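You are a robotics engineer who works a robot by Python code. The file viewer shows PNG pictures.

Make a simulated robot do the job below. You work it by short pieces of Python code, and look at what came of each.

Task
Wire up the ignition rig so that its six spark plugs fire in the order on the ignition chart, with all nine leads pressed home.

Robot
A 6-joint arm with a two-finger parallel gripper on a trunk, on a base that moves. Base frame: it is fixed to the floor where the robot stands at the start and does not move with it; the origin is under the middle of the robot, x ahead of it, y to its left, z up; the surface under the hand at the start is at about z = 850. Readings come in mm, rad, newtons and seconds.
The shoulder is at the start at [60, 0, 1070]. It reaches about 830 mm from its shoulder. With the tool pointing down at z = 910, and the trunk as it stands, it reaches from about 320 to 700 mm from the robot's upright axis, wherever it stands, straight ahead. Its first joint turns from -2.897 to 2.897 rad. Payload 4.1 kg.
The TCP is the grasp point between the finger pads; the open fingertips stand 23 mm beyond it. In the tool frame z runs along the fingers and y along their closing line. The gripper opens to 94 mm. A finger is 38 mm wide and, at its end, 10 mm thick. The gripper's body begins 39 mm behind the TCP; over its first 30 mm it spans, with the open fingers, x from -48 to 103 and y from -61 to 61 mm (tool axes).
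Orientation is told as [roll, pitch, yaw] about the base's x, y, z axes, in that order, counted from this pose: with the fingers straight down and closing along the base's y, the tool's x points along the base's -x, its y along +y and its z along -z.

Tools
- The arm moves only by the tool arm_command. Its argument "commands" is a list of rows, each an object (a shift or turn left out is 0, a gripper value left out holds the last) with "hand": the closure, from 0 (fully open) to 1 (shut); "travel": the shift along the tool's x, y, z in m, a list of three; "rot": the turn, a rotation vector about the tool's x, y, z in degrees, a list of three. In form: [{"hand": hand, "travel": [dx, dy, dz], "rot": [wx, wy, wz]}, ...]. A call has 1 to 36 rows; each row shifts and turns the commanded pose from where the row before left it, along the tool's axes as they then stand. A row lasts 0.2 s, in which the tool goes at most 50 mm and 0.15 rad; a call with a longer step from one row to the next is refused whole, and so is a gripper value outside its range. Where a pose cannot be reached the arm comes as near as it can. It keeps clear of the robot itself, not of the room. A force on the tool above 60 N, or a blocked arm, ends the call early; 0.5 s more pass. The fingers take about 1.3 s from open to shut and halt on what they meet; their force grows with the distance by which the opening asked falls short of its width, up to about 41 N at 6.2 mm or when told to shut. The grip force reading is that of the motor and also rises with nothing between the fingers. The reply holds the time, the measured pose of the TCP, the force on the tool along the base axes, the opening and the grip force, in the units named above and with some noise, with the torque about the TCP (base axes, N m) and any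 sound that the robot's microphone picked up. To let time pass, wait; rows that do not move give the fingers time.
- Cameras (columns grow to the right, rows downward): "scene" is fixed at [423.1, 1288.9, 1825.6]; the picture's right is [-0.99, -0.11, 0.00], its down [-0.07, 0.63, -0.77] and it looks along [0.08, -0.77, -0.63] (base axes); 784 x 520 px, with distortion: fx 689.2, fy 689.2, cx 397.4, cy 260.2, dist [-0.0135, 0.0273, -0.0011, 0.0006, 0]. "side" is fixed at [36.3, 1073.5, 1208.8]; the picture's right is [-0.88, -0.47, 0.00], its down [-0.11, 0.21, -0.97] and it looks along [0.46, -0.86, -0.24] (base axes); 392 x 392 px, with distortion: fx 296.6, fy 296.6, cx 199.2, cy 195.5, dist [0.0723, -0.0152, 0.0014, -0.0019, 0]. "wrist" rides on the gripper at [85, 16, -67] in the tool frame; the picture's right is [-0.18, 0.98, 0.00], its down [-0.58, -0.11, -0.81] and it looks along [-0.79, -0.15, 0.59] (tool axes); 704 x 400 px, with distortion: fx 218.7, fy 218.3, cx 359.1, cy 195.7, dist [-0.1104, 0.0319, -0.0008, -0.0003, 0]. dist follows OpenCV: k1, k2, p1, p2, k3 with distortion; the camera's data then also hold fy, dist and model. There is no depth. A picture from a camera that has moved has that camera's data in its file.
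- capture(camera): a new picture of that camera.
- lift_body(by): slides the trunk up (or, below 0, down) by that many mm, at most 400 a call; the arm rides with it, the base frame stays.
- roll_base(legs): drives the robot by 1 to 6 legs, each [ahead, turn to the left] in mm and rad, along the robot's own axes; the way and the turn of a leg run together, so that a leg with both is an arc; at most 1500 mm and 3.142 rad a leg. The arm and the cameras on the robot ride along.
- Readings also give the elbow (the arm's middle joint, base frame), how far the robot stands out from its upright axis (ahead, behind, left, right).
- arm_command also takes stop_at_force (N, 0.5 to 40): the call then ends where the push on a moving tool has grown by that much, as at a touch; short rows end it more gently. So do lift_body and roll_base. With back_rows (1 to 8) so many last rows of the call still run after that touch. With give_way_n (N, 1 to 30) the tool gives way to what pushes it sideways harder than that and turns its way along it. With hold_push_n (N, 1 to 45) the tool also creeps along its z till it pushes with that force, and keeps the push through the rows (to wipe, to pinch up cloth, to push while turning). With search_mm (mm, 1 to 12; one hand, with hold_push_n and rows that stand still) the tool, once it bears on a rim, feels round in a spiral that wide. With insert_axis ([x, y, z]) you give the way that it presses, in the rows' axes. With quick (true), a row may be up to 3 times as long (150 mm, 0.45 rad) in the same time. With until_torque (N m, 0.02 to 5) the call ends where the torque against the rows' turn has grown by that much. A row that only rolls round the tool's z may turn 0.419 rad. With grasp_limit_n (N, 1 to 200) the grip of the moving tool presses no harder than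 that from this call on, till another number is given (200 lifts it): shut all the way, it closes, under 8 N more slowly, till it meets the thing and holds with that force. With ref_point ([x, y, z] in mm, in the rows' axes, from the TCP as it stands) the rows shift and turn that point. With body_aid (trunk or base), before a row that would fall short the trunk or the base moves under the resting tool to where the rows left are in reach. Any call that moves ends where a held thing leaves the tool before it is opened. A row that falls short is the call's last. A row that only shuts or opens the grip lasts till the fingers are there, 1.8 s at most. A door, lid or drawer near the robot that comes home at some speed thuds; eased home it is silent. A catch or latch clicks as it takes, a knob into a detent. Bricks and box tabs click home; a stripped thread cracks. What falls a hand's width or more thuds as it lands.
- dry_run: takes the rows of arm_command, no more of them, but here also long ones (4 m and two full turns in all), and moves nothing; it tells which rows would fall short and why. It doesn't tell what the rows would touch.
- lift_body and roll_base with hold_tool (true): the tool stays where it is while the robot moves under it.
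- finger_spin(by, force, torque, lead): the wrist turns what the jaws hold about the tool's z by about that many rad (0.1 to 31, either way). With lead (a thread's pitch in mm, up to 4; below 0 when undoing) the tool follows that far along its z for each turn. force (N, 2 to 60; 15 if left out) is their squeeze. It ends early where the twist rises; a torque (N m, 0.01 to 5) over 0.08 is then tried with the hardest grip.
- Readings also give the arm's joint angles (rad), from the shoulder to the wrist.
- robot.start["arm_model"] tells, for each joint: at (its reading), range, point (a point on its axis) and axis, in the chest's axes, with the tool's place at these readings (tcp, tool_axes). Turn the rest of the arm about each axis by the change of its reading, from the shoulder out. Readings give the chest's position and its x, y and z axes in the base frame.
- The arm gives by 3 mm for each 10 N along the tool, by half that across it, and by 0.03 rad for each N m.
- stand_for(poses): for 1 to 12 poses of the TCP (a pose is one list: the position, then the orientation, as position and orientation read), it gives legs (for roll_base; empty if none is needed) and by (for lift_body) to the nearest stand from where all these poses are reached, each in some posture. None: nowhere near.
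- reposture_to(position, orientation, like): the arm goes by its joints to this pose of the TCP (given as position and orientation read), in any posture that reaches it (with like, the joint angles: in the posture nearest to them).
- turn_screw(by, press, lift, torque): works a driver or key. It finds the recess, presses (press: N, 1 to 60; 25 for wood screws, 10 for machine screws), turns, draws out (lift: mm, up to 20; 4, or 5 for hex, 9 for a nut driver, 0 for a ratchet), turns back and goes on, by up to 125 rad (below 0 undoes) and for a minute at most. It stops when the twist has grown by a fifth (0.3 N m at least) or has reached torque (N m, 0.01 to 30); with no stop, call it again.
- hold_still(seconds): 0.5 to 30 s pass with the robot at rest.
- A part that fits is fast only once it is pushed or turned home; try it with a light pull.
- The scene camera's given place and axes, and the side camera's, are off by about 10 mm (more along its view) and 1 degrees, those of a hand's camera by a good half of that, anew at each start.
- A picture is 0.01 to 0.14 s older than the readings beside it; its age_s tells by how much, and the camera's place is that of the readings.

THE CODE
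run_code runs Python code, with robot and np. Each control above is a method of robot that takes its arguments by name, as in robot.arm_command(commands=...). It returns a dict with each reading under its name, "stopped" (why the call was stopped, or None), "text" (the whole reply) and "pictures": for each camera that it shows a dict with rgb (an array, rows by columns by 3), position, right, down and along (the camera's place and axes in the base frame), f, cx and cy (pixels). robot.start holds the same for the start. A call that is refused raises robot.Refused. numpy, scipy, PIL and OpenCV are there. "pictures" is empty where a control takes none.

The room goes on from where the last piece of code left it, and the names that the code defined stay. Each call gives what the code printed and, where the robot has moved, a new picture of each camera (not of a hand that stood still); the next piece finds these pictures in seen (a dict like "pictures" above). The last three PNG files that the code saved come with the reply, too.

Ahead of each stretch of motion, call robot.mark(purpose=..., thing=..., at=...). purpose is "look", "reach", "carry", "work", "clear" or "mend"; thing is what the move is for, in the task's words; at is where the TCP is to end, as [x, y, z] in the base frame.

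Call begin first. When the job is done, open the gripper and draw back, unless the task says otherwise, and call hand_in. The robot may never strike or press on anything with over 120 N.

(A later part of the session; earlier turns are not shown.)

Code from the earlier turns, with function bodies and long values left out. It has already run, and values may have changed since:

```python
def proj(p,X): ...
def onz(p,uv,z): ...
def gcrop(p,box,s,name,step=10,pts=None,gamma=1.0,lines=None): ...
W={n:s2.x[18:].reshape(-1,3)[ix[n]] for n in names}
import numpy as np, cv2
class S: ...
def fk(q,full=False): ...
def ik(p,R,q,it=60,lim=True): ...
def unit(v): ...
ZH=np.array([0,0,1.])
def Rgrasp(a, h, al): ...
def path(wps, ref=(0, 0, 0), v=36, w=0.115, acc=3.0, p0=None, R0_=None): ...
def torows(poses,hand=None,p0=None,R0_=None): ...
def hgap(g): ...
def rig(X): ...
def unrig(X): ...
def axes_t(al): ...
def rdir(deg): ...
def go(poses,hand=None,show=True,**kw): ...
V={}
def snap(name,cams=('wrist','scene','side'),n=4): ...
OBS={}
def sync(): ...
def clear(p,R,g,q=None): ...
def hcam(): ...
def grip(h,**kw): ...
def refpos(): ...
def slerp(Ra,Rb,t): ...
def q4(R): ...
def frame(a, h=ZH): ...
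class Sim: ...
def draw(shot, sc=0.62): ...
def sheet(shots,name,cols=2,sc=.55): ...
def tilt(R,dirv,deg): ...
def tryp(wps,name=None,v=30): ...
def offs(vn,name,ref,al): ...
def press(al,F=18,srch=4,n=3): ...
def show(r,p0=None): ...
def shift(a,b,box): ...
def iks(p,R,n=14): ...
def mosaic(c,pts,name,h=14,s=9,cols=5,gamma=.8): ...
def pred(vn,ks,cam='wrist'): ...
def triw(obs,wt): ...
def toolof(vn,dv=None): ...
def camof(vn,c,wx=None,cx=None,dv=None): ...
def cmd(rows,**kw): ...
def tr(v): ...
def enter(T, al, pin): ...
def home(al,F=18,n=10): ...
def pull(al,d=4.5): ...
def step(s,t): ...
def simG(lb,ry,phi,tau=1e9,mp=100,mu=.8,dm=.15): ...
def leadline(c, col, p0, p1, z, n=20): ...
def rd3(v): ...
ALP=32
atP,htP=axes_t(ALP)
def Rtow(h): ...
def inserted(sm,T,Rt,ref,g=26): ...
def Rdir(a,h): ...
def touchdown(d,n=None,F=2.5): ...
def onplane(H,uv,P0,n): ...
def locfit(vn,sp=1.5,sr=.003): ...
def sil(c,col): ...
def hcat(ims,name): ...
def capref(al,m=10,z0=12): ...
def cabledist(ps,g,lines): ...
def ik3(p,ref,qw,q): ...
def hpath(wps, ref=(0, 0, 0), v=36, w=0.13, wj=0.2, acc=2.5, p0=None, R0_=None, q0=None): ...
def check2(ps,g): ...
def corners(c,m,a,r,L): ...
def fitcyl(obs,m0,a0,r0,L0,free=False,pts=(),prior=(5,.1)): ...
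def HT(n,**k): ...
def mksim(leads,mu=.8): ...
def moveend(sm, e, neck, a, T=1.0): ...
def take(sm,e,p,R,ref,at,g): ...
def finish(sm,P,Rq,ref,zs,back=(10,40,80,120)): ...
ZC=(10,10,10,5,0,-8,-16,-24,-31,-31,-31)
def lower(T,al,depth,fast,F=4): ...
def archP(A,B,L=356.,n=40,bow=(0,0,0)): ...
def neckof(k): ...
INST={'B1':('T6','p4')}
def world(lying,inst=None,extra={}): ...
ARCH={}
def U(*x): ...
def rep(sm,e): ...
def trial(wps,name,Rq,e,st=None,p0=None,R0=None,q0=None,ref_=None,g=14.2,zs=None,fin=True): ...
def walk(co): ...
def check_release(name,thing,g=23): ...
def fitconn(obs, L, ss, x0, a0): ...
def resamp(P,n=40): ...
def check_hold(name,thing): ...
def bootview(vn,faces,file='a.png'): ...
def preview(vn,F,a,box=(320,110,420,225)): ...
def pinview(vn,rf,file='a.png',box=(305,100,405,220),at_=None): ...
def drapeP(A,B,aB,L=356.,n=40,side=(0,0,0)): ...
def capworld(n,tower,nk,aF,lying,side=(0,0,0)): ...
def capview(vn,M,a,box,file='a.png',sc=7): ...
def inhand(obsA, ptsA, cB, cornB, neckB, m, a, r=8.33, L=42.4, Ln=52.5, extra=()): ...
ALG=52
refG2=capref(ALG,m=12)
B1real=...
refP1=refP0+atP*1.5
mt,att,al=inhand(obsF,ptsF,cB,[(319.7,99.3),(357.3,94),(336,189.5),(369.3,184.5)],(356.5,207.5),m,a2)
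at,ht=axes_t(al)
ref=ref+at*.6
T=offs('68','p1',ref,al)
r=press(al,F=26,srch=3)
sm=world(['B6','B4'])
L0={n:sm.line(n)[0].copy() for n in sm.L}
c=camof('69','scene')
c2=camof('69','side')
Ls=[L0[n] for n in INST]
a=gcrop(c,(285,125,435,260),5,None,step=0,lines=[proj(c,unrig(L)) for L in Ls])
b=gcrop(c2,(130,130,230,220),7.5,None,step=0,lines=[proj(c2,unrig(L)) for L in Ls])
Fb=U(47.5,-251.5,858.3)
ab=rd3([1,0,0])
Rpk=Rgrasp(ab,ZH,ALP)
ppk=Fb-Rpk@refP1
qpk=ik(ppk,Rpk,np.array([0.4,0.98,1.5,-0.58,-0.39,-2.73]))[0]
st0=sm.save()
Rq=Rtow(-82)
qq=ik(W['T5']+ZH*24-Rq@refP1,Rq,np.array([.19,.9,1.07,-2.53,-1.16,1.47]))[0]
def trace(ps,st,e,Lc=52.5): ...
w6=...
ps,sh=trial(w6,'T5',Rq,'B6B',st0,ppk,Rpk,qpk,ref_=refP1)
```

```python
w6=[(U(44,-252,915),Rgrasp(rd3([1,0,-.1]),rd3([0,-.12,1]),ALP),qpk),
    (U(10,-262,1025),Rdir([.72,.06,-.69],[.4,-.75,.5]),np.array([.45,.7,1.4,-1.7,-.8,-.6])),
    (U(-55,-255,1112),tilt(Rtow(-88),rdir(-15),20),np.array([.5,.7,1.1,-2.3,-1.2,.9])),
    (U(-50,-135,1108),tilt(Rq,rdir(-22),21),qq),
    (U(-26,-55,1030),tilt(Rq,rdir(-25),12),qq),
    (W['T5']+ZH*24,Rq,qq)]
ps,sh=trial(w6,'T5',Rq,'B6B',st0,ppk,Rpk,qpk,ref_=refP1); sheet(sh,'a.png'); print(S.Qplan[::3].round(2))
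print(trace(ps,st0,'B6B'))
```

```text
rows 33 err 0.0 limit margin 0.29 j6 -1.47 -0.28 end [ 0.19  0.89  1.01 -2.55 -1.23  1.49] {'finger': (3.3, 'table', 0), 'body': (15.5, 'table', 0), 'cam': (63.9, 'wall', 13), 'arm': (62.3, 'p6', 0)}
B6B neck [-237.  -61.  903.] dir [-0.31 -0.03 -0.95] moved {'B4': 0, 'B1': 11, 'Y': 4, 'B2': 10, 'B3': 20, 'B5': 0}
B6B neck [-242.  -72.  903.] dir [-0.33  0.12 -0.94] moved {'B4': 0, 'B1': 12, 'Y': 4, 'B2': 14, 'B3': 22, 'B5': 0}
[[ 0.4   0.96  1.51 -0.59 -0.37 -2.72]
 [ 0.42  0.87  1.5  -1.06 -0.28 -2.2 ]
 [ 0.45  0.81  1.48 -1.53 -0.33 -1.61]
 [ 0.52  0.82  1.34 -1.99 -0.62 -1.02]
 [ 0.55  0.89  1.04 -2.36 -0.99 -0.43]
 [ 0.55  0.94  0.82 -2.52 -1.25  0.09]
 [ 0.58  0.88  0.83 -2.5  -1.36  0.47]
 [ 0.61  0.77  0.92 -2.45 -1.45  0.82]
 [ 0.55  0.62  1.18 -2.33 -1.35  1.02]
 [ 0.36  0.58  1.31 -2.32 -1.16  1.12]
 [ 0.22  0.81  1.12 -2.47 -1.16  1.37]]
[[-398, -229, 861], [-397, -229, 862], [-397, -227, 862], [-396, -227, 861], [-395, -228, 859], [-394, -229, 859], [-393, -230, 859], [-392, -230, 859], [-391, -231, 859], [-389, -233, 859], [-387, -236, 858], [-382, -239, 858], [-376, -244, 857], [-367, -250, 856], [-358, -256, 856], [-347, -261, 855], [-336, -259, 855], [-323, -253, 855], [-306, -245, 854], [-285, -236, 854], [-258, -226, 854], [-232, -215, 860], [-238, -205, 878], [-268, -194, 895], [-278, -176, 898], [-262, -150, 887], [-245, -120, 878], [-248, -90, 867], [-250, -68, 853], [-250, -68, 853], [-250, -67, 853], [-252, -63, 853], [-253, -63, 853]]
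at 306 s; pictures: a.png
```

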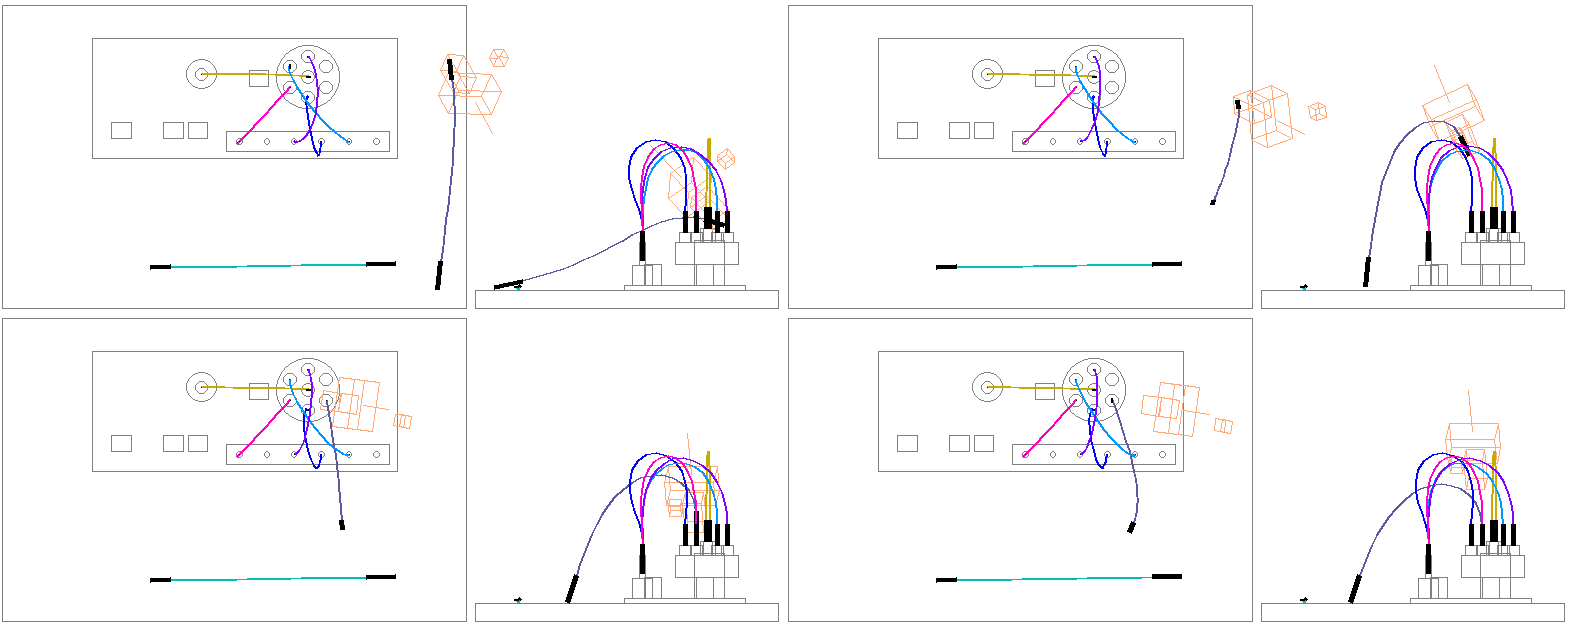

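```python
def wpq(pos,rf,qw,q=None):
    q,e=ik3(np.array(pos,float),np.array(rf,float),np.array(qw,float),(S.q if q is None else q).copy()); return (pos,fk(q)[1],q)
sync(); print(S.q); pr=S.p+S.R@refP1; Rs=S.R.copy(); qpre=ik(ppk+ZH*32,Rpk,qpk)[0]; print(qpre)
wps=[(pr-Rs[:,2]*35+ZH*5,Rs),wpq(U(-205,105,985),refP1,(-1.42,.36,1.95)),wpq(U(-232,40,1005),refP1,(-1.3,-.3,1.55)),wpq(U(-225,-130,1015),refP1,(-1.0,-.45,-.2)),wpq(U(-80,-245,965),refP1,(-.66,-.42,-2.2)),(Fb+ZH*32,Rpk,qpre)]
ps=hpath(wps,refP1,w=.146,wj=.24,v=40,acc=2); gs=[27]*3+[32]*(len(ps)-3); ok=check2(ps,gs); print(cabledist(ps,32,[unrig(L0[k]) for k in L0])); print(S.Qplan.round(2))
print([tuple(rig(p).round().astype(int)) for p,R in ps[::2]])
```

```text
[-0.53  0.71  1.71 -1.48  0.78  2.19]
[ 0.4   0.89  1.54 -0.62 -0.35 -2.68]
rows 33 err 0.0 limit margin -0.01 j6 -0.45 0.81 end [ 0.4   0.89  1.54 -0.62 -0.35 -2.68] {'finger': (1.3, 'p1', 0), 'body': (38.1, 'p1', 0), 'cam': (54.3, 'table', 0), 'arm': (72.1, 'p6', 32)}
[9, 12, 30, 55, 77, 91, 95, 90, 82, 81, 85, 91, 99, 107, 114, 118, 122, 124, 124, 123, 121, 120, 119, 118, 110, 104, 98, 93, 84, 68, 44, 28, 26]
[[-0.54  0.7   1.72 -1.46  0.79  2.19]
 [-0.58  0.62  1.78 -1.42  0.81  2.16]
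 [-0.58  0.47  1.94 -1.42  0.7   2.1 ]
 [-0.55  0.34  2.07 -1.42  0.54  2.04]
 [-0.5   0.23  2.18 -1.42  0.37  1.96]
 [-0.41  0.14  2.27 -1.4   0.17  1.86]
 [-0.28  0.07  2.34 -1.37 -0.06  1.76]
 [-0.12  0.01  2.42 -1.31 -0.28  1.59]
 [-0.03 -0.02  2.47 -1.26 -0.34  1.35]
 [ 0.05 -0.05  2.51 -1.21 -0.38  1.12]
 [ 0.11 -0.07  2.53 -1.18 -0.4   0.91]
 [ 0.16 -0.08  2.55 -1.14 -0.42  0.7 ]
 [ 0.21 -0.09  2.56 -1.11 -0.43  0.5 ]
 [ 0.26 -0.09  2.57 -1.08 -0.44  0.3 ]
 [ 0.3  -0.09  2.58 -1.05 -0.45  0.11]
 [ 0.34 -0.09  2.58 -1.02 -0.45 -0.08]
 [ 0.37 -0.08  2.57 -0.99 -0.45 -0.27]
 [ 0.4  -0.06  2.56 -0.96 -0.45 -0.46]
 [ 0.42 -0.03  2.54 -0.92 -0.45 -0.64]
 [ 0.44  0.01  2.51 -0.89 -0.45 -0.83]
 [ 0.45  0.05  2.47 -0.86 -0.45 -1.01]
 [ 0.46  0.09  2.43 -0.82 -0.44 -1.19]
 [ 0.47  0.14  2.38 -0.79 -0.44 -1.37]
 [ 0.47  0.19  2.33 -0.76 -0.44 -1.54]
 [ 0.47  0.25  2.28 -0.73 -0.43 -1.71]
 [ 0.47  0.31  2.22 -0.7  -0.43 -1.88]
 [ 0.47  0.37  2.15 -0.68 -0.43 -2.05]
 [ 0.47  0.44  2.08 -0.66 -0.42 -2.2 ]
 [ 0.46  0.53  1.97 -0.64 -0.41 -2.36]
 [ 0.44  0.65  1.84 -0.63 -0.39 -2.5 ]
 [ 0.42  0.77  1.69 -0.62 -0.37 -2.6 ]
 [ 0.41  0.86  1.58 -0.62 -0.35 -2.66]
 [ 0.4   0.89  1.54 -0.62 -0.35 -2.68]]
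[(-130, 132, 957), (-184, 127, 991), (-230, 103, 1009), (-248, 63, 1023), (-257, -1, 1030), (-259, -46, 1032), (-258, -83, 1033), (-256, -116, 1034), (-252, -145, 1034), (-240, -170, 1032), (-220, -191, 1026), (-195, -210, 1019), (-165, -227, 1008), (-129, -241, 995), (-82, -251, 973), (-15, -254, 933), (18, -251, 911)]
at 306 s; pictures: none, as the robot has not moved
```

```python
wps=[(pr-Rs[:,2]*35+ZH*5,Rs),wpq(U(-185,108,990),refP1,(-1.42,.36,1.95)),wpq(U(-196,45,1015),refP1,(-1.3,-.3,1.55)),wpq(U(-185,-130,1025),refP1,(-1.0,-.45,-.2)),wpq(U(-65,-245,965),refP1,(-.66,-.42,-2.2)),(Fb+ZH*32,Rpk,qpre)]
ps=hpath(wps,refP1,w=.146,wj=.24,v=40,acc=2); gs=[27]*3+[32]*(len(ps)-3); ok=check2(ps,gs); print(cabledist(ps,32,[unrig(L0[k]) for k in L0])); print(S.Qplan[:12].round(2))
rows=torows(ps,[hgap(g) for g in gs]); print(max(np.linalg.norm(r_['rot']) for r_ in rows),max(np.linalg.norm(r_['travel']) for r_ in rows))
print(robot.dry_run(commands=rows)['text'][:600])
```

```text
rows 33 err 0.0 limit margin 0.11 j6 -0.45 0.81 end [ 0.4   0.89  1.54 -0.62 -0.35 -2.68] {'finger': (1.3, 'p1', 0), 'body': (38.1, 'p1', 0), 'cam': (53.9, 'table', 0), 'arm': (72.1, 'p6', 32)}
[9, 12, 25, 44, 58, 66, 67, 59, 45, 42, 48, 57, 67, 76, 83, 89, 94, 99, 102, 104, 106, 108, 110, 113, 115, 107, 101, 94, 85, 69, 45, 28, 26]
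[[-0.54  0.7   1.72 -1.46  0.79  2.19]
 [-0.58  0.62  1.78 -1.42  0.81  2.16]
 [-0.57  0.48  1.93 -1.42  0.69  2.1 ]
 [-0.53  0.35  2.04 -1.42  0.53  2.03]
 [-0.47  0.25  2.13 -1.42  0.35  1.94]
 [-0.37  0.17  2.2  -1.4   0.14  1.85]
 [-0.24  0.12  2.26 -1.36 -0.09  1.74]
 [-0.1   0.08  2.32 -1.3  -0.3   1.56]
 [-0.01  0.05  2.36 -1.25 -0.35  1.33]
 [ 0.05  0.03  2.39 -1.21 -0.38  1.11]
 [ 0.11  0.02  2.41 -1.18 -0.4   0.9 ]
 [ 0.16  0.01  2.43 -1.14 -0.42  0.7 ]]
8.200462359241959 0.03918791947713271
every row is in reach
at 306 s; pictures: scene, wrist, side
```

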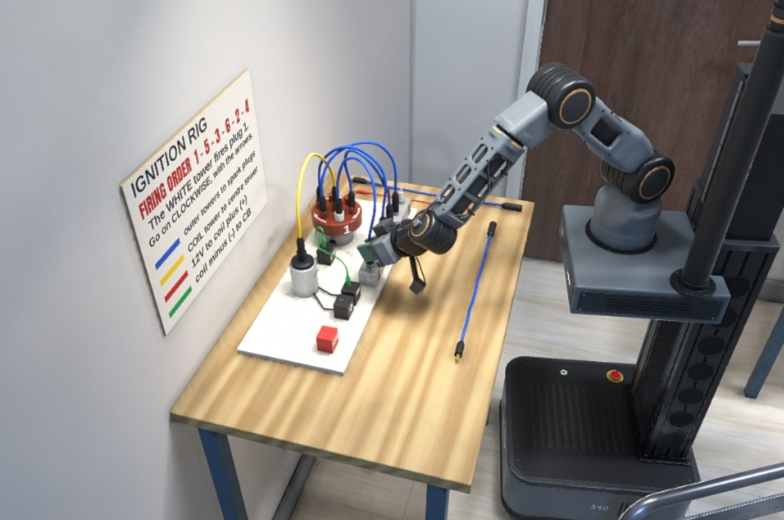

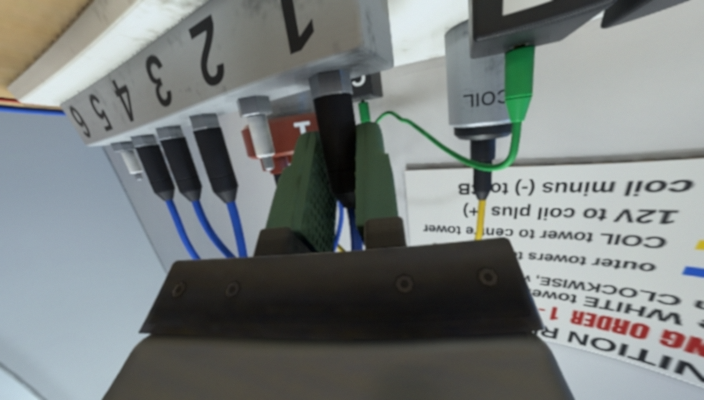

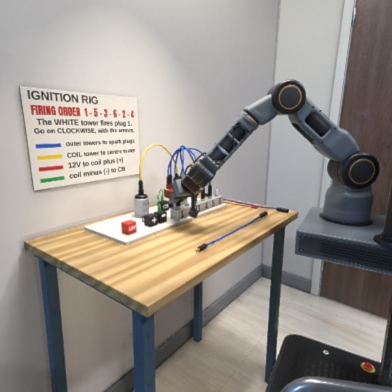

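```python
robot.mark(purpose='clear',thing='blue lead cap on spark plug 1',at=S.p.tolist()); grip(hgap(27))
robot.mark(purpose='reach',thing='blue lead (pin for the fifth tower)',at=ppk.tolist())
r=go(ps,[hgap(g) for g in gs]); snap('70')
c=preview('70',Fb,ab)
```

```text
gap 26.7 gf 0.2 F [-0.7 -0.4  0.2] p [603.3 174.3 950. ] None []
t 315.2 p [ 681.9 -221.3  916.6] err [0.7  2.47 5.5 ] [-0.17 -0.3  -0.18] F [-0.1  0.7  0. ] M [0.02, 0.01, -0.01] gap 31.7 gf 0.1 q [ 0.39  0.88  1.54 -0.58 -0.35 -2.71] cz 1068.9 | None ["joints allow a turn about the tool's z of: [5.76, -0.349]"]
[[351.3, 160.3], [371.6, 158.1], [355.2, 198.6], [375.9, 196.5], [359.5, 140.8], [367.0, 211.6]]
at 315 s; pictures: scene, wrist, side, a.png
```

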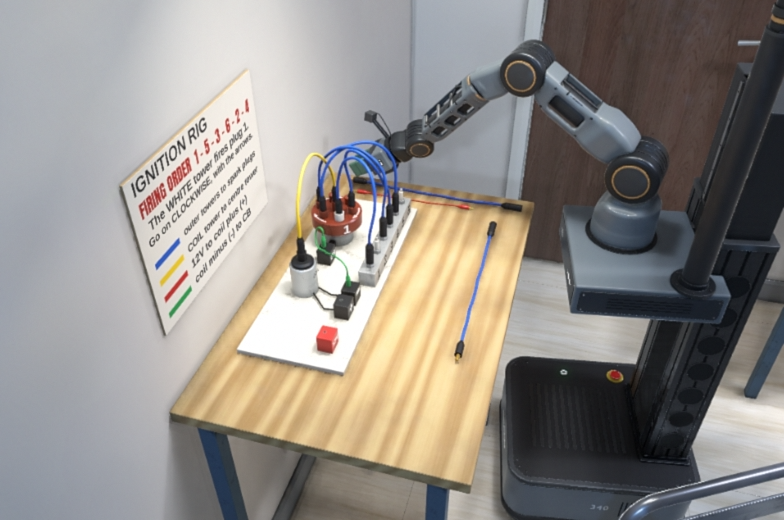

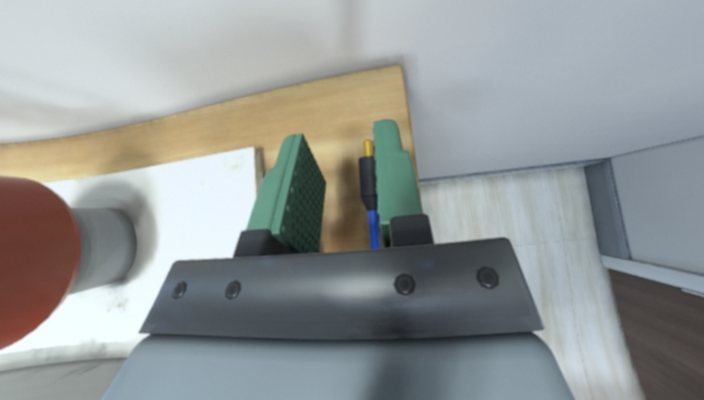

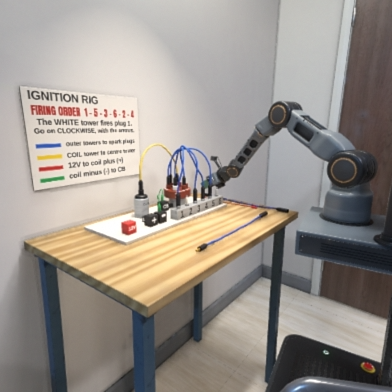

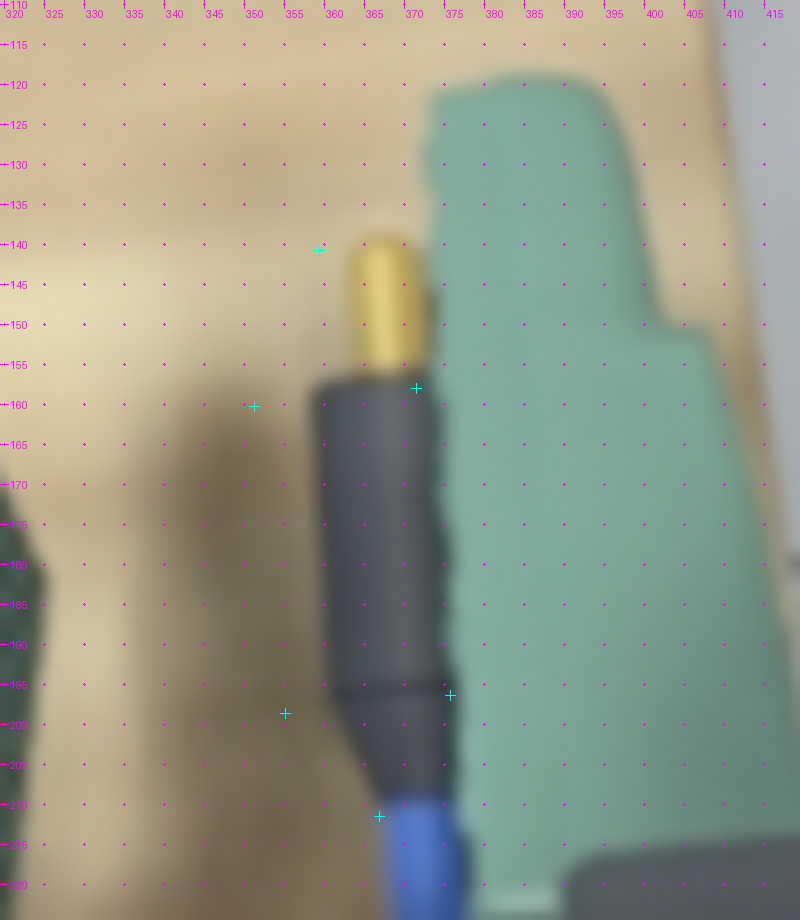

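```python
Fb=onz(c,np.array([368.4,157.7]),858.3); Nb=onz(c,np.array([372,209.8]),858.3); ab=unit(Fb-Nb); print(rig(Fb),S.Rr.T@ab); Rpk=Rgrasp(ab,ZH,ALP)
robot.mark(purpose='reach',thing='blue lead (pin for the fifth tower)',at=(Fb-Rpk@refP1).tolist())
sync(); ps=path([(Fb+ZH*18,Rpk),(Fb+ZH*3.5,Rpk)],refP1,v=14); go(ps,hgap(27)); touchdown(9)
snap('71',('wrist',)); print(rig(S.p+S.R@refP1)); pinview('71',refP1)
```

```text
[  47.99 -256.64  858.3 ] [ 1.   -0.04  0.  ]
t 316.6 p [ 678.7 -230.7  882.8] err [-2.34 -2.87  0.2 ] [-0.03 -0.27 -0.01] F [ 0.7 -0.2 -0.6] M [-0.04, 0.01, -0.02] gap 26.4 gf 0.1 q [ 0.4   0.96  1.52 -0.46 -0.38 -2.81] cz 1068.9 | None ["joints allow a turn about the tool's z of: [5.76, -0.175]"]
t 318.2 moved [ 1.56 -0.85 -5.2 ] F [-0.95 -0.36  0.3 ] M [ 0.02 -0.05  0.04] gap 26.4 ["stopped in row 6: the force on the tool changed by as much as was asked; the commanded pose now lies on the row's line, as far along as the tool got"]
[  47.82 -260.72  856.94]
[[345.3, 120.1], [347.6, 143.8], [334.3, 144.7], [360.7, 142.3], [338.8, 194.7], [365.9, 192.0]]
at 318 s; pictures: scene, wrist, side, a.png
```

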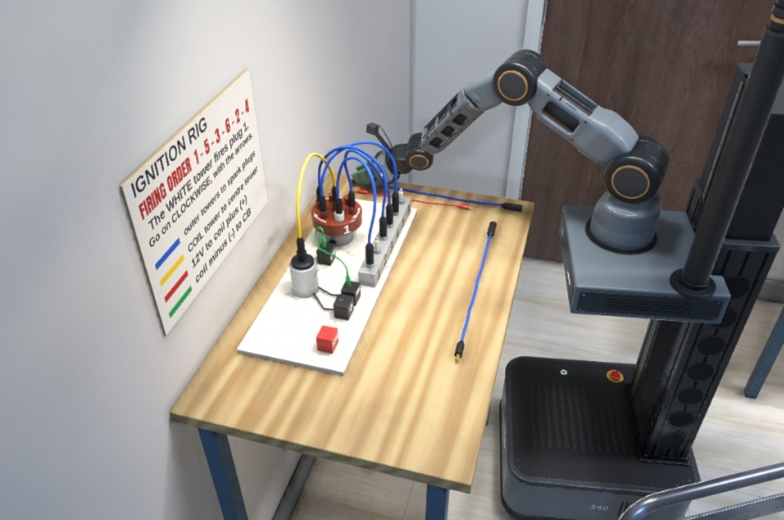

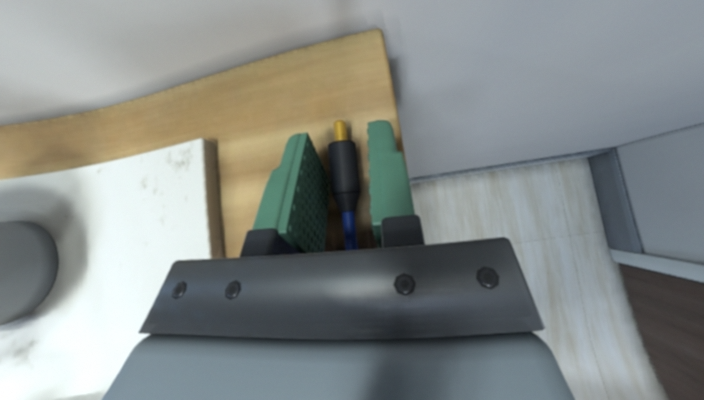

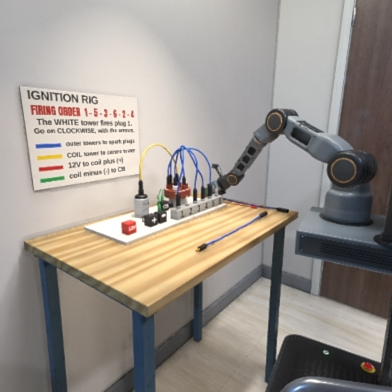

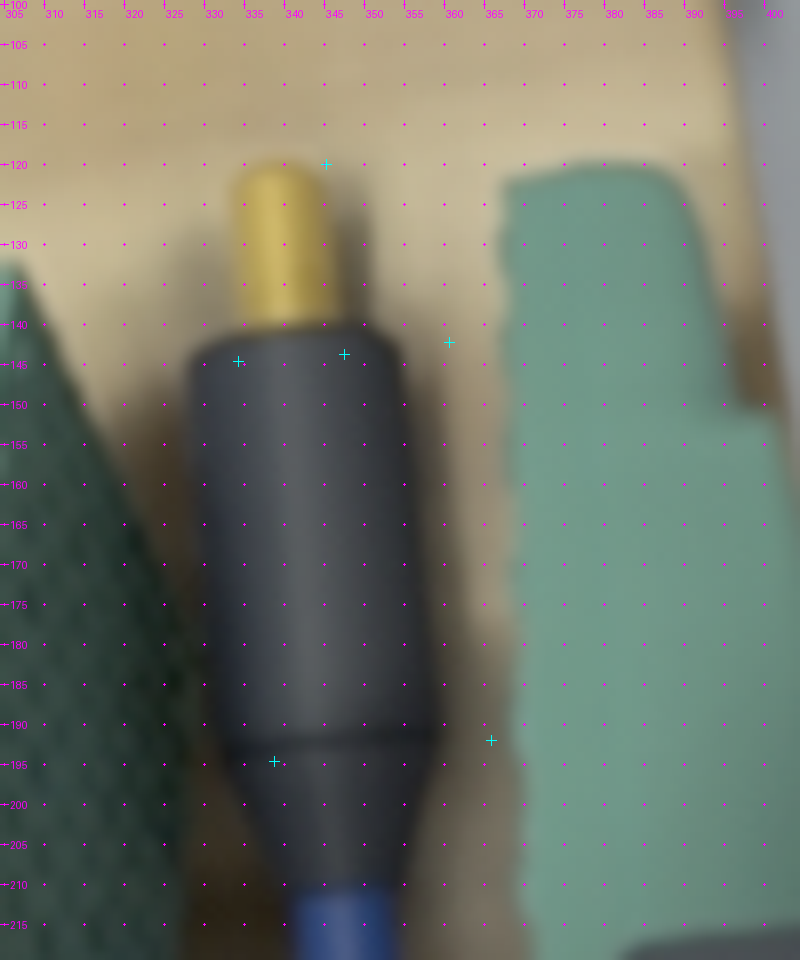

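```python
grip(1.0); ref=refP1+atP*.2; al=ALP; snap('72',('wrist',)); pinview('72',ref,'b.png')
assert 13.5<S.gap<15
w6[0]=(U(44,-258,915),Rgrasp(rd3([1,-.02,-.1]),rd3([0,-.12,1]),ALP),qpk)
sync(); ps=hpath(w6,ref); assert check2(ps,14.3)
robot.mark(purpose='carry',thing='blue lead to the fifth tower (clockwise from white)',at=(W['T5']-Rq@ref).tolist())
r=go(ps); snap('73')
pp=pred('73',['T4','T5']); print(pp)
Hh=hcam(); gcrop(V['73']['wrist'],(250,50,430,190),6,'a.png',pts=list(pp.values())+[proj(Hh,ref+atP*14)],gamma=.8)
```

```text
gap 14.7 gf 41.2 F [0.5 1.  0.4] p [ 680.  -231.5  877.6] None []
[[345.2, 119.8], [347.5, 143.4], [334.3, 144.4], [360.7, 142.0], [338.8, 194.3], [365.9, 191.7]]
rows 33 err 0.0 limit margin 0.23 j6 -1.47 -0.27 end [ 0.19  0.89  1.01 -2.55 -1.23  1.49] {'finger': (1.7, 'table', 0), 'body': (13.5, 'table', 0), 'cam': (64.5, 'wall', 13), 'arm': (62.9, 'rail', 0)}
t 326.0 p [ 676.1  -22.  1012.4] err [ 1.87 -0.3   1.74] [0.11 0.27 0.22] F [-0.5  0.6 -1. ] M [-0.01, -0.02, 0.03] gap 14.7 gf 40.8 q [ 0.19  0.9   0.99 -2.55 -1.24  1.49] cz 1068.9 | None ["joints allow a turn about the tool's z of: [1.396, -4.363]"]
{'T4': array([289.28, 115.07]), 'T5': array([345.85,  99.91])}
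at 329 s; pictures: scene, wrist, side, b.png, a.png
```

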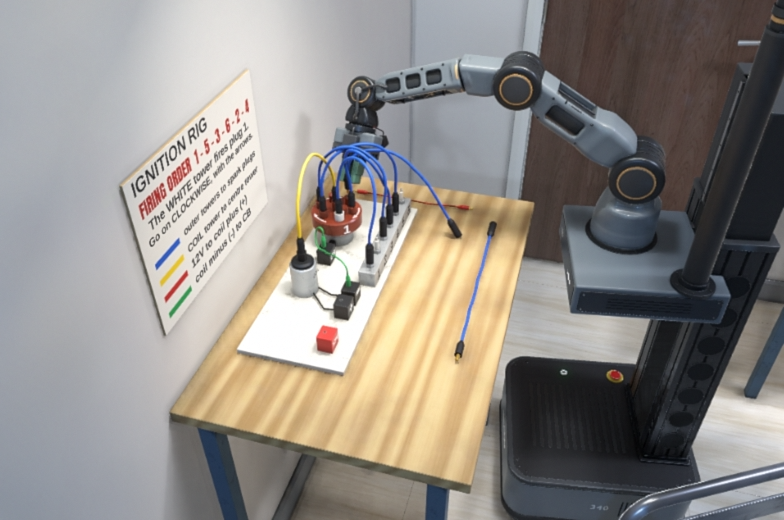

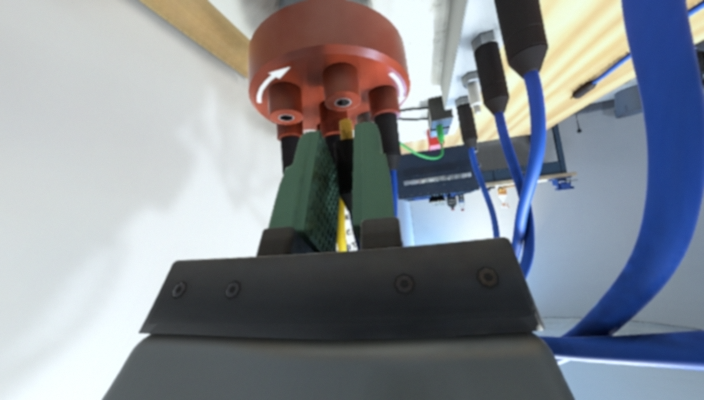

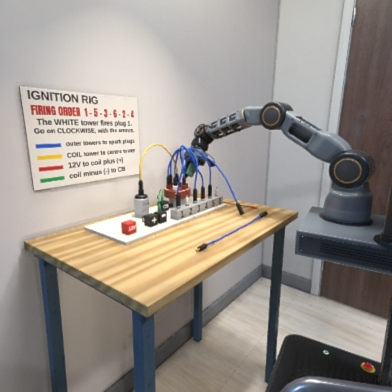

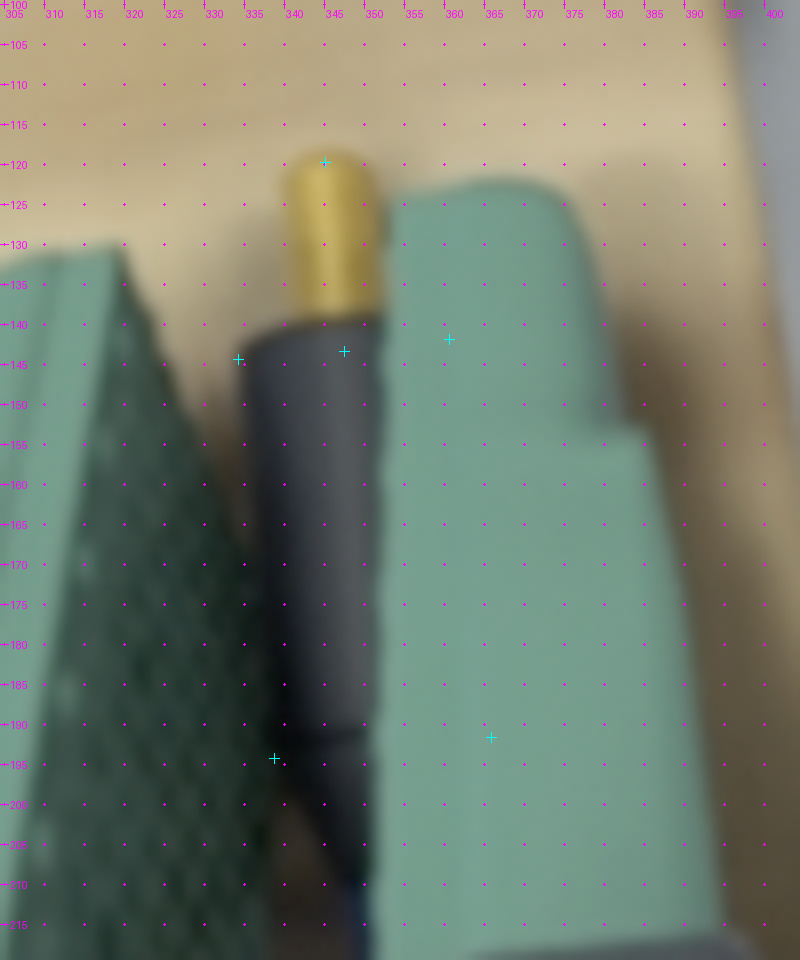

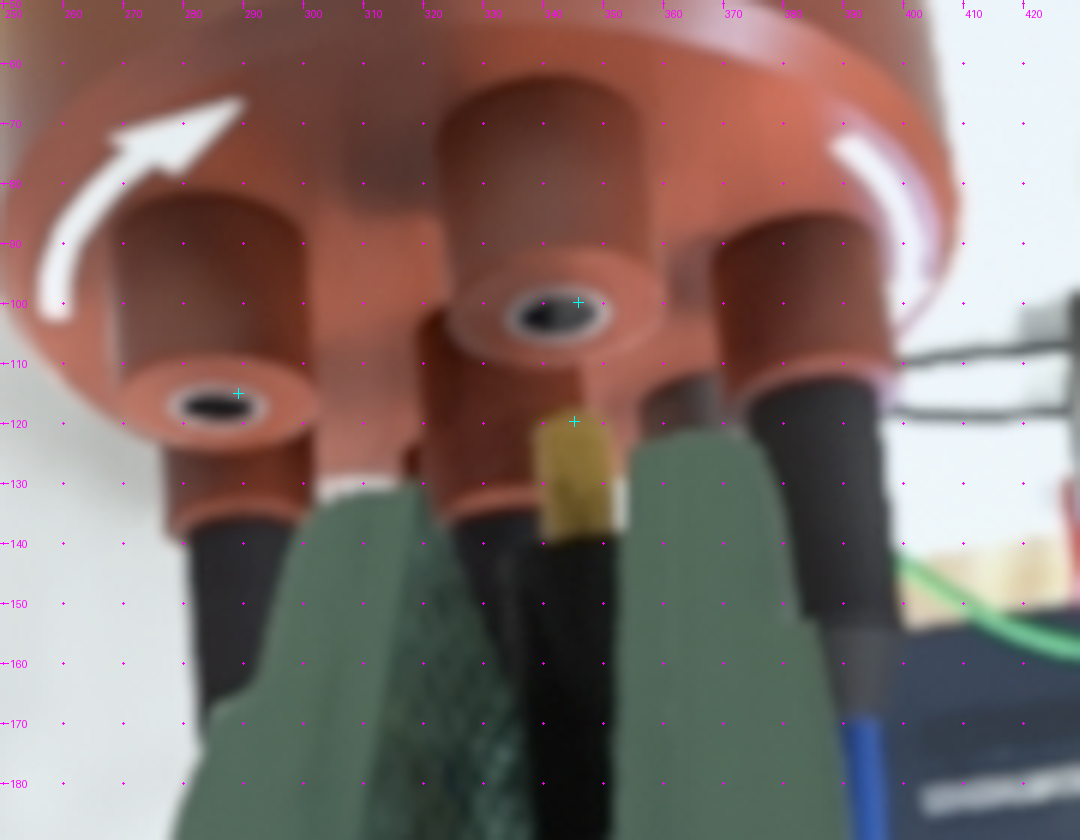

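```python
OBS[('73','wrist')]={'T5':(342.6,101.8),'T4':(285.8,117.3)}
locfit('73'); ref=ref+atP*.4; T=offs('73','T5',ref+np.array([0,.2,0]),al)
robot.mark(purpose='work',thing='blue lead into the fifth tower',at=(S.p+S.R@T).tolist())
sync(); enter(T,al,14); r=press(al,F=26,srch=3)
if 'snap' in r['text']: check_hold('T5','blue lead in the fifth tower')
snap('74'); c=camof('74','scene'); c2=camof('74','side')
a=gcrop(c,(432,203,477,248),16,None,step=5,gamma=.7); b=gcrop(c2,(222,190,257,225),21,None,step=5,gamma=.7); hcat([a,b],'a.png')
a=gcrop(c,(285,125,475,260),5,None,step=0); b=gcrop(c2,(130,130,250,220),7.5,None,step=0); hcat([a,b],'b.png')
```

```text
dv [-1.62  1.15 -1.18  0.01  0.04  0.01] res [-0.1, 0.1, 0.3, -0.2]
T5 along 24.16  toward hand 0.91  y -0.61 | tool(fit)-reading [-1.62  1.15 -1.18]
t 331.1 moved [ -1.09   0.43 -14.1 ] F [ 1.23 -2.53 -0.9 ] M [-0.06 -0.07  0.04] gap 14.7 ["stopped in row 8: the force on the tool changed by as much as was asked; the commanded pose now lies on the row's line, as far along as the tool got"]
left to home 10.1
moved [ -0.84  -2.27 -11.5 ] F [-3.86 -2.37  2.  ] M [-0.05, 0.1, 0.04] gap 14.7 t 334.4
mean force: [0.09, -1.22, 9.62]
joints allow a turn about the tool's z of: [1.571, -4.363]
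the tool went since the first touch: [-0.1, -1.3, -9.0]
heard: snap
stopped in row 3: it sank and bears again, or is held from two sides; the commanded pose is now the measured one
t 335.3 moved [0.05 0.31 0.2 ] F [-2.56 -1.65 -8.5 ] M [-0.23  0.1   0.04] gap 14.7 ['mean force: [-2.45, -1.83, -7.26]']
pull 8.4 N, moved 0.2
at 335 s; pictures: scene, wrist, side, a.png, b.png
```

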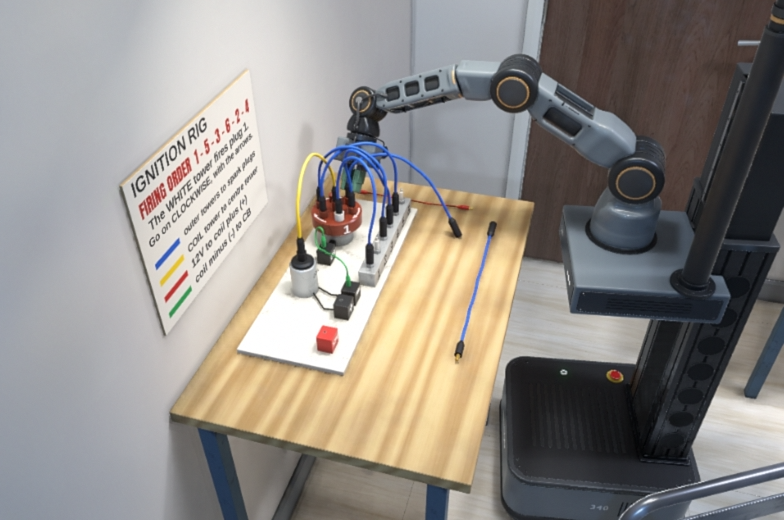

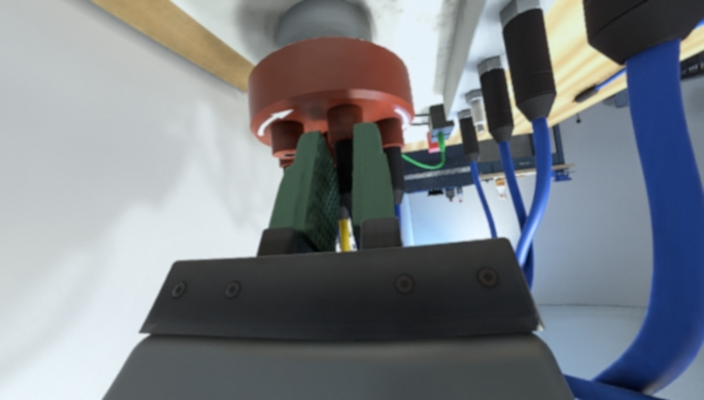

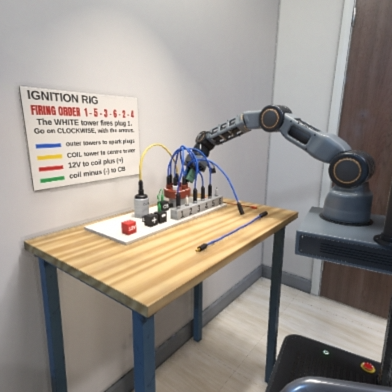

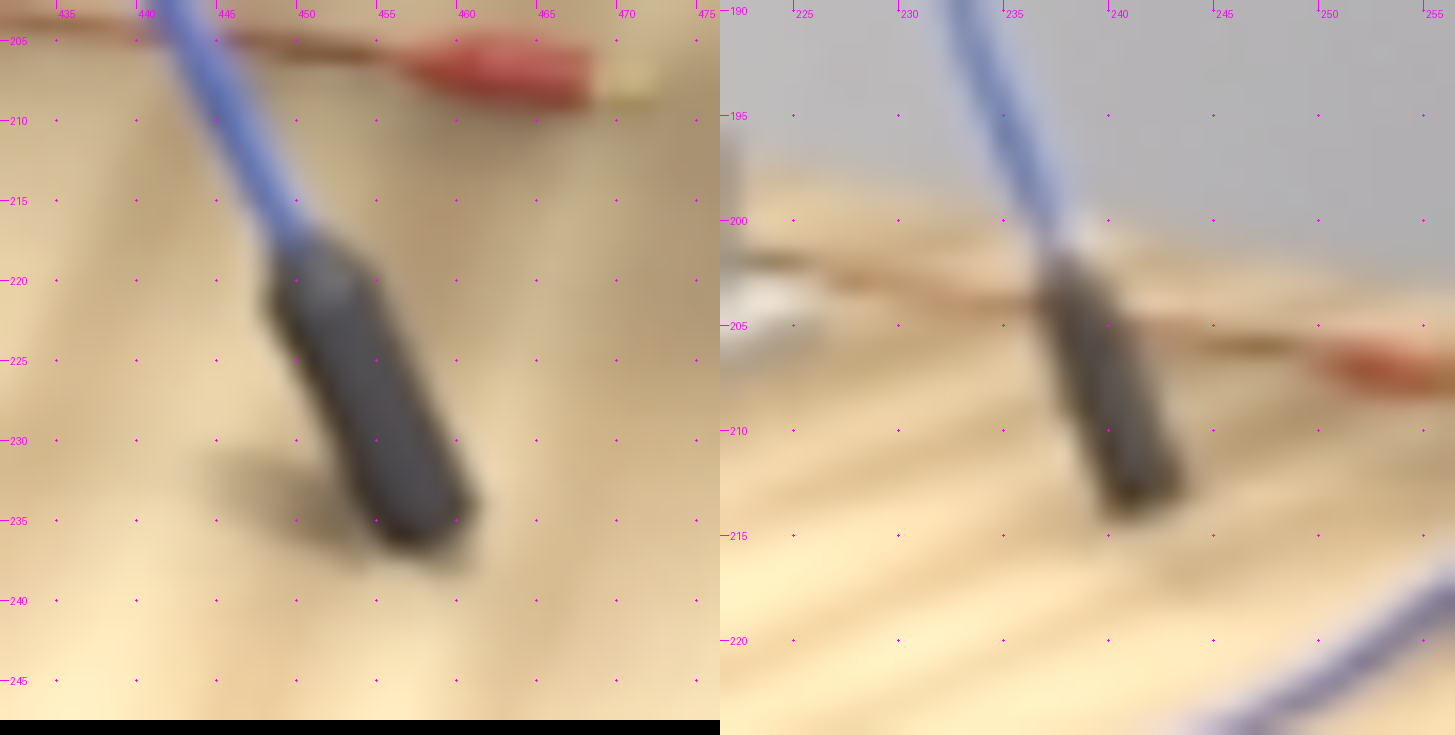

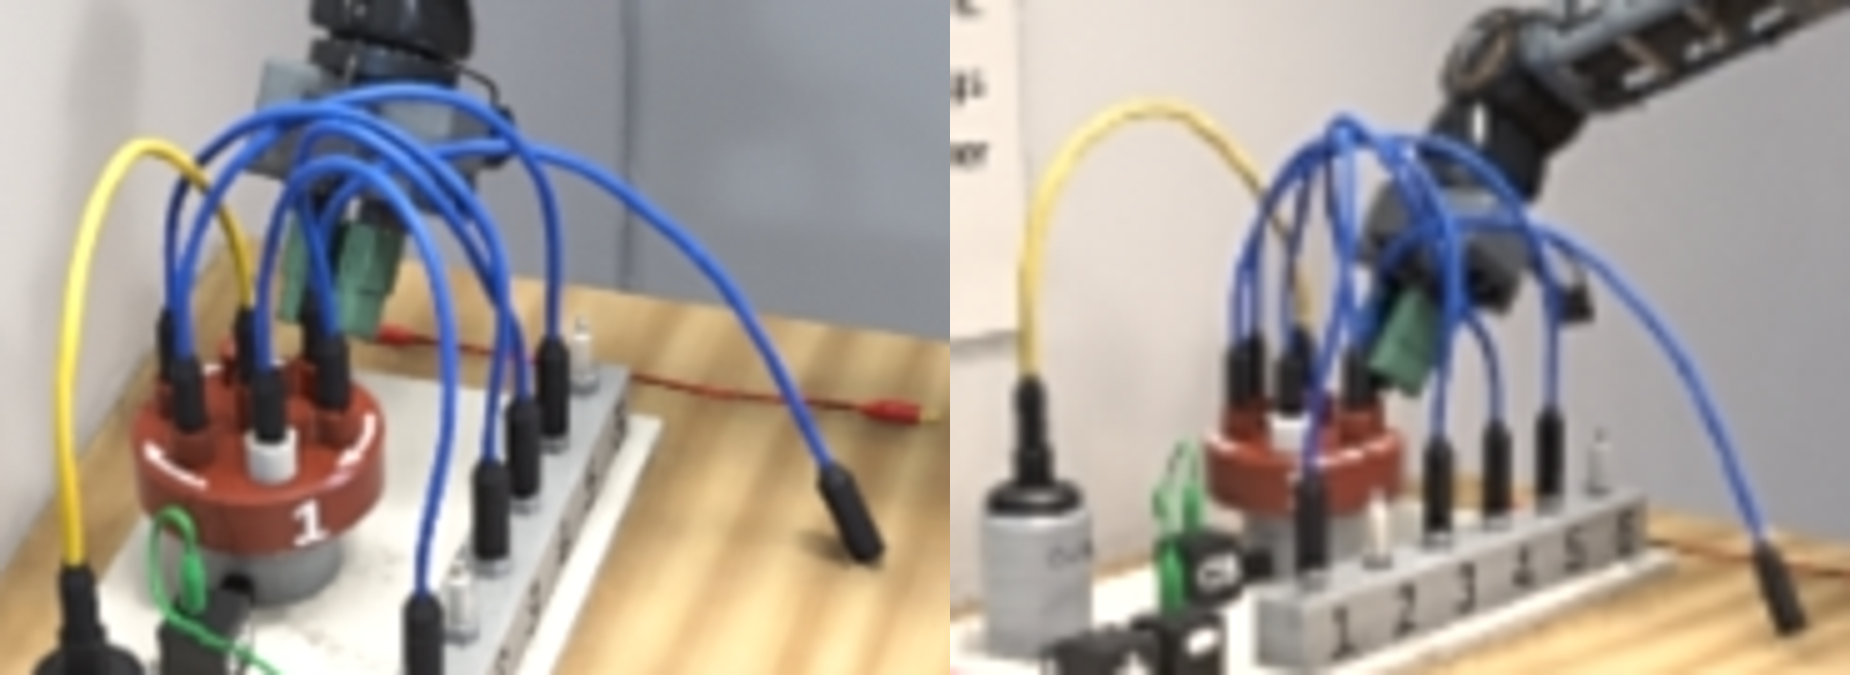

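```python
nk,aF=fitconn([(c,0,(449.8,217.8),.5),(c2,0,(237.6,201.8),.5),(c,1,(458.2,235),.6),(c2,1,(241.8,213.6),.5)],52.5,[0,52.5],U(-250,-80,900),rd3([-.45,0,-.9]))
Mc=nk+aF*52.5; print(rig(nk),S.Rr.T@aF,rig(Mc))
Rg=Rgrasp(aF,rdir(8),ALG); pg=Mc-Rg@refG2; qg=ik(pg,Rg,np.array([-.1,.4,2.3,-1.6,.45,1.9]))[0]; print(qg,clear(pg,Rg,32,qg))
ARCH['B5']=resamp([[-19,33,995],[-20,35,1040],[-30,45,1090],[-55,62,1118],[-88,85,1105],[-112,105,1060],[-118,120,1000],[-117,124,960]])
sm=capworld('B6','T5',nk,aF,[],side=(0,-30,0)); take(sm,'B6B',pg,Rg,refG2,axes_t(ALG)[0],16.2); st1=sm.save(); L0={n:sm.line(n)[0].copy() for n in sm.L}; sh0=sm.shot()
Rq=Rgrasp(-ZH,rdir(5),ALG); pq=W['p2']-ZH*31.5-Rq@refG2; print(ik(pq,Rq,qg),clear(pq,Rq,26))
def wcap(al): return [(Mc+rd3([.15,0,1])*62,Rg),(U(-205,-65,1075),Rgrasp(rd3([-.55,-.1,-.83]),rdir(10),al)),(U(-188,35,1105),Rgrasp(rd3([-.5,.2,-.85]),rdir(14),al)),(U(-160,78,1000),Rgrasp(rd3([-.25,.1,-1]),rdir(10),al)),(W['p2']+ZH*10,Rgrasp(-ZH,rdir(5),al))]
ps,sh=trial(wcap(ALG),'p2',Rq,'B6B',st1,pg,Rg,qg,ref_=refG2,g=16.2,zs=ZC); sheet([sh0]+sh,'a.png'); print(S.Qplan[::3].round(2))
print(*[cabledist(ps,17,[unrig(L)]) for L in (ARCH['B5'],ARCH['B3'])],sep='\n'); print([rig(p+R@refG2).round().tolist() for p,R in ps[-6:]])
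```

```text
res [ 0.1 -0.  -0.4 -0.4 -0.2  0.   0.4  0.5  0. ]
[-245.76  -88.56  901.66] [-0.41 -0.06 -0.91] [-267.39  -91.69  853.92]
[-0.09  0.36  2.41 -1.74  0.3   2.05] [(12.2, 'finger', 'table'), (60.1, 'body', 'table'), (48.5, 'cam', 'table'), (143.9, 'arm', 'table')]
(array([-0.38,  0.58,  1.94, -1.9 ,  0.52,  2.37]), 0.00011049140294452258) [(7.5, 'finger', 'p2'), (25.1, 'body', 'p1'), (52.7, 'cam', 'table')]
rows 23 err 0.0 limit margin 0.16 j6 0.3 0.99 end [-0.38  0.49  1.94 -1.73  0.49  2.18] {'finger': (14.9, 'table', 0), 'body': (50.5, 'p1', 22), 'cam': (50.4, 'table', 0), 'arm': (145.5, 'table', 0)}
B6B neck [-117.   75. 1001.] dir [-0.  0. -1.] moved {'B1': 3, 'Y': 1, 'B2': 6, 'B3': 12, 'B5': 0}
B6B neck [-117.   75.  960.] dir [ 0.  0. -1.] moved {'B1': 14, 'Y': 1, 'B2': 13, 'B3': 23, 'B5': 1}
[[-0.09  0.35  2.41 -1.7   0.3   2.01]
 [-0.09  0.24  2.38 -1.24  0.32  1.52]
 [-0.15  0.09  2.23 -0.78  0.58  0.98]
 [-0.14  0.14  1.83 -0.44  0.99  0.65]
 [-0.21  0.17  1.69 -0.18  0.96  0.71]
 [-0.36  0.28  1.86 -0.63  0.6   1.2 ]
 [-0.4   0.42  1.9  -1.2   0.5   1.72]
 [-0.38  0.48  1.93 -1.69  0.49  2.14]]
[204, 203, 201, 197, 192, 179, 162, 147, 133, 126, 121, 104, 78, 53, 36, 26, 21, 17, 13, 13, 14, 15, 16]
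[142, 140, 137, 134, 132, 124, 115, 107, 99, 91, 82, 73, 76, 64, 51, 41, 35, 32, 31, 31, 28, 26, 25]
[[-150.0, 79.0, 983.0], [-142.0, 80.0, 969.0], [-133.0, 80.0, 958.0], [-124.0, 78.0, 951.0], [-119.0, 76.0, 949.0], [-117.0, 75.0, 949.0]]
at 335 s; pictures: a.png
```

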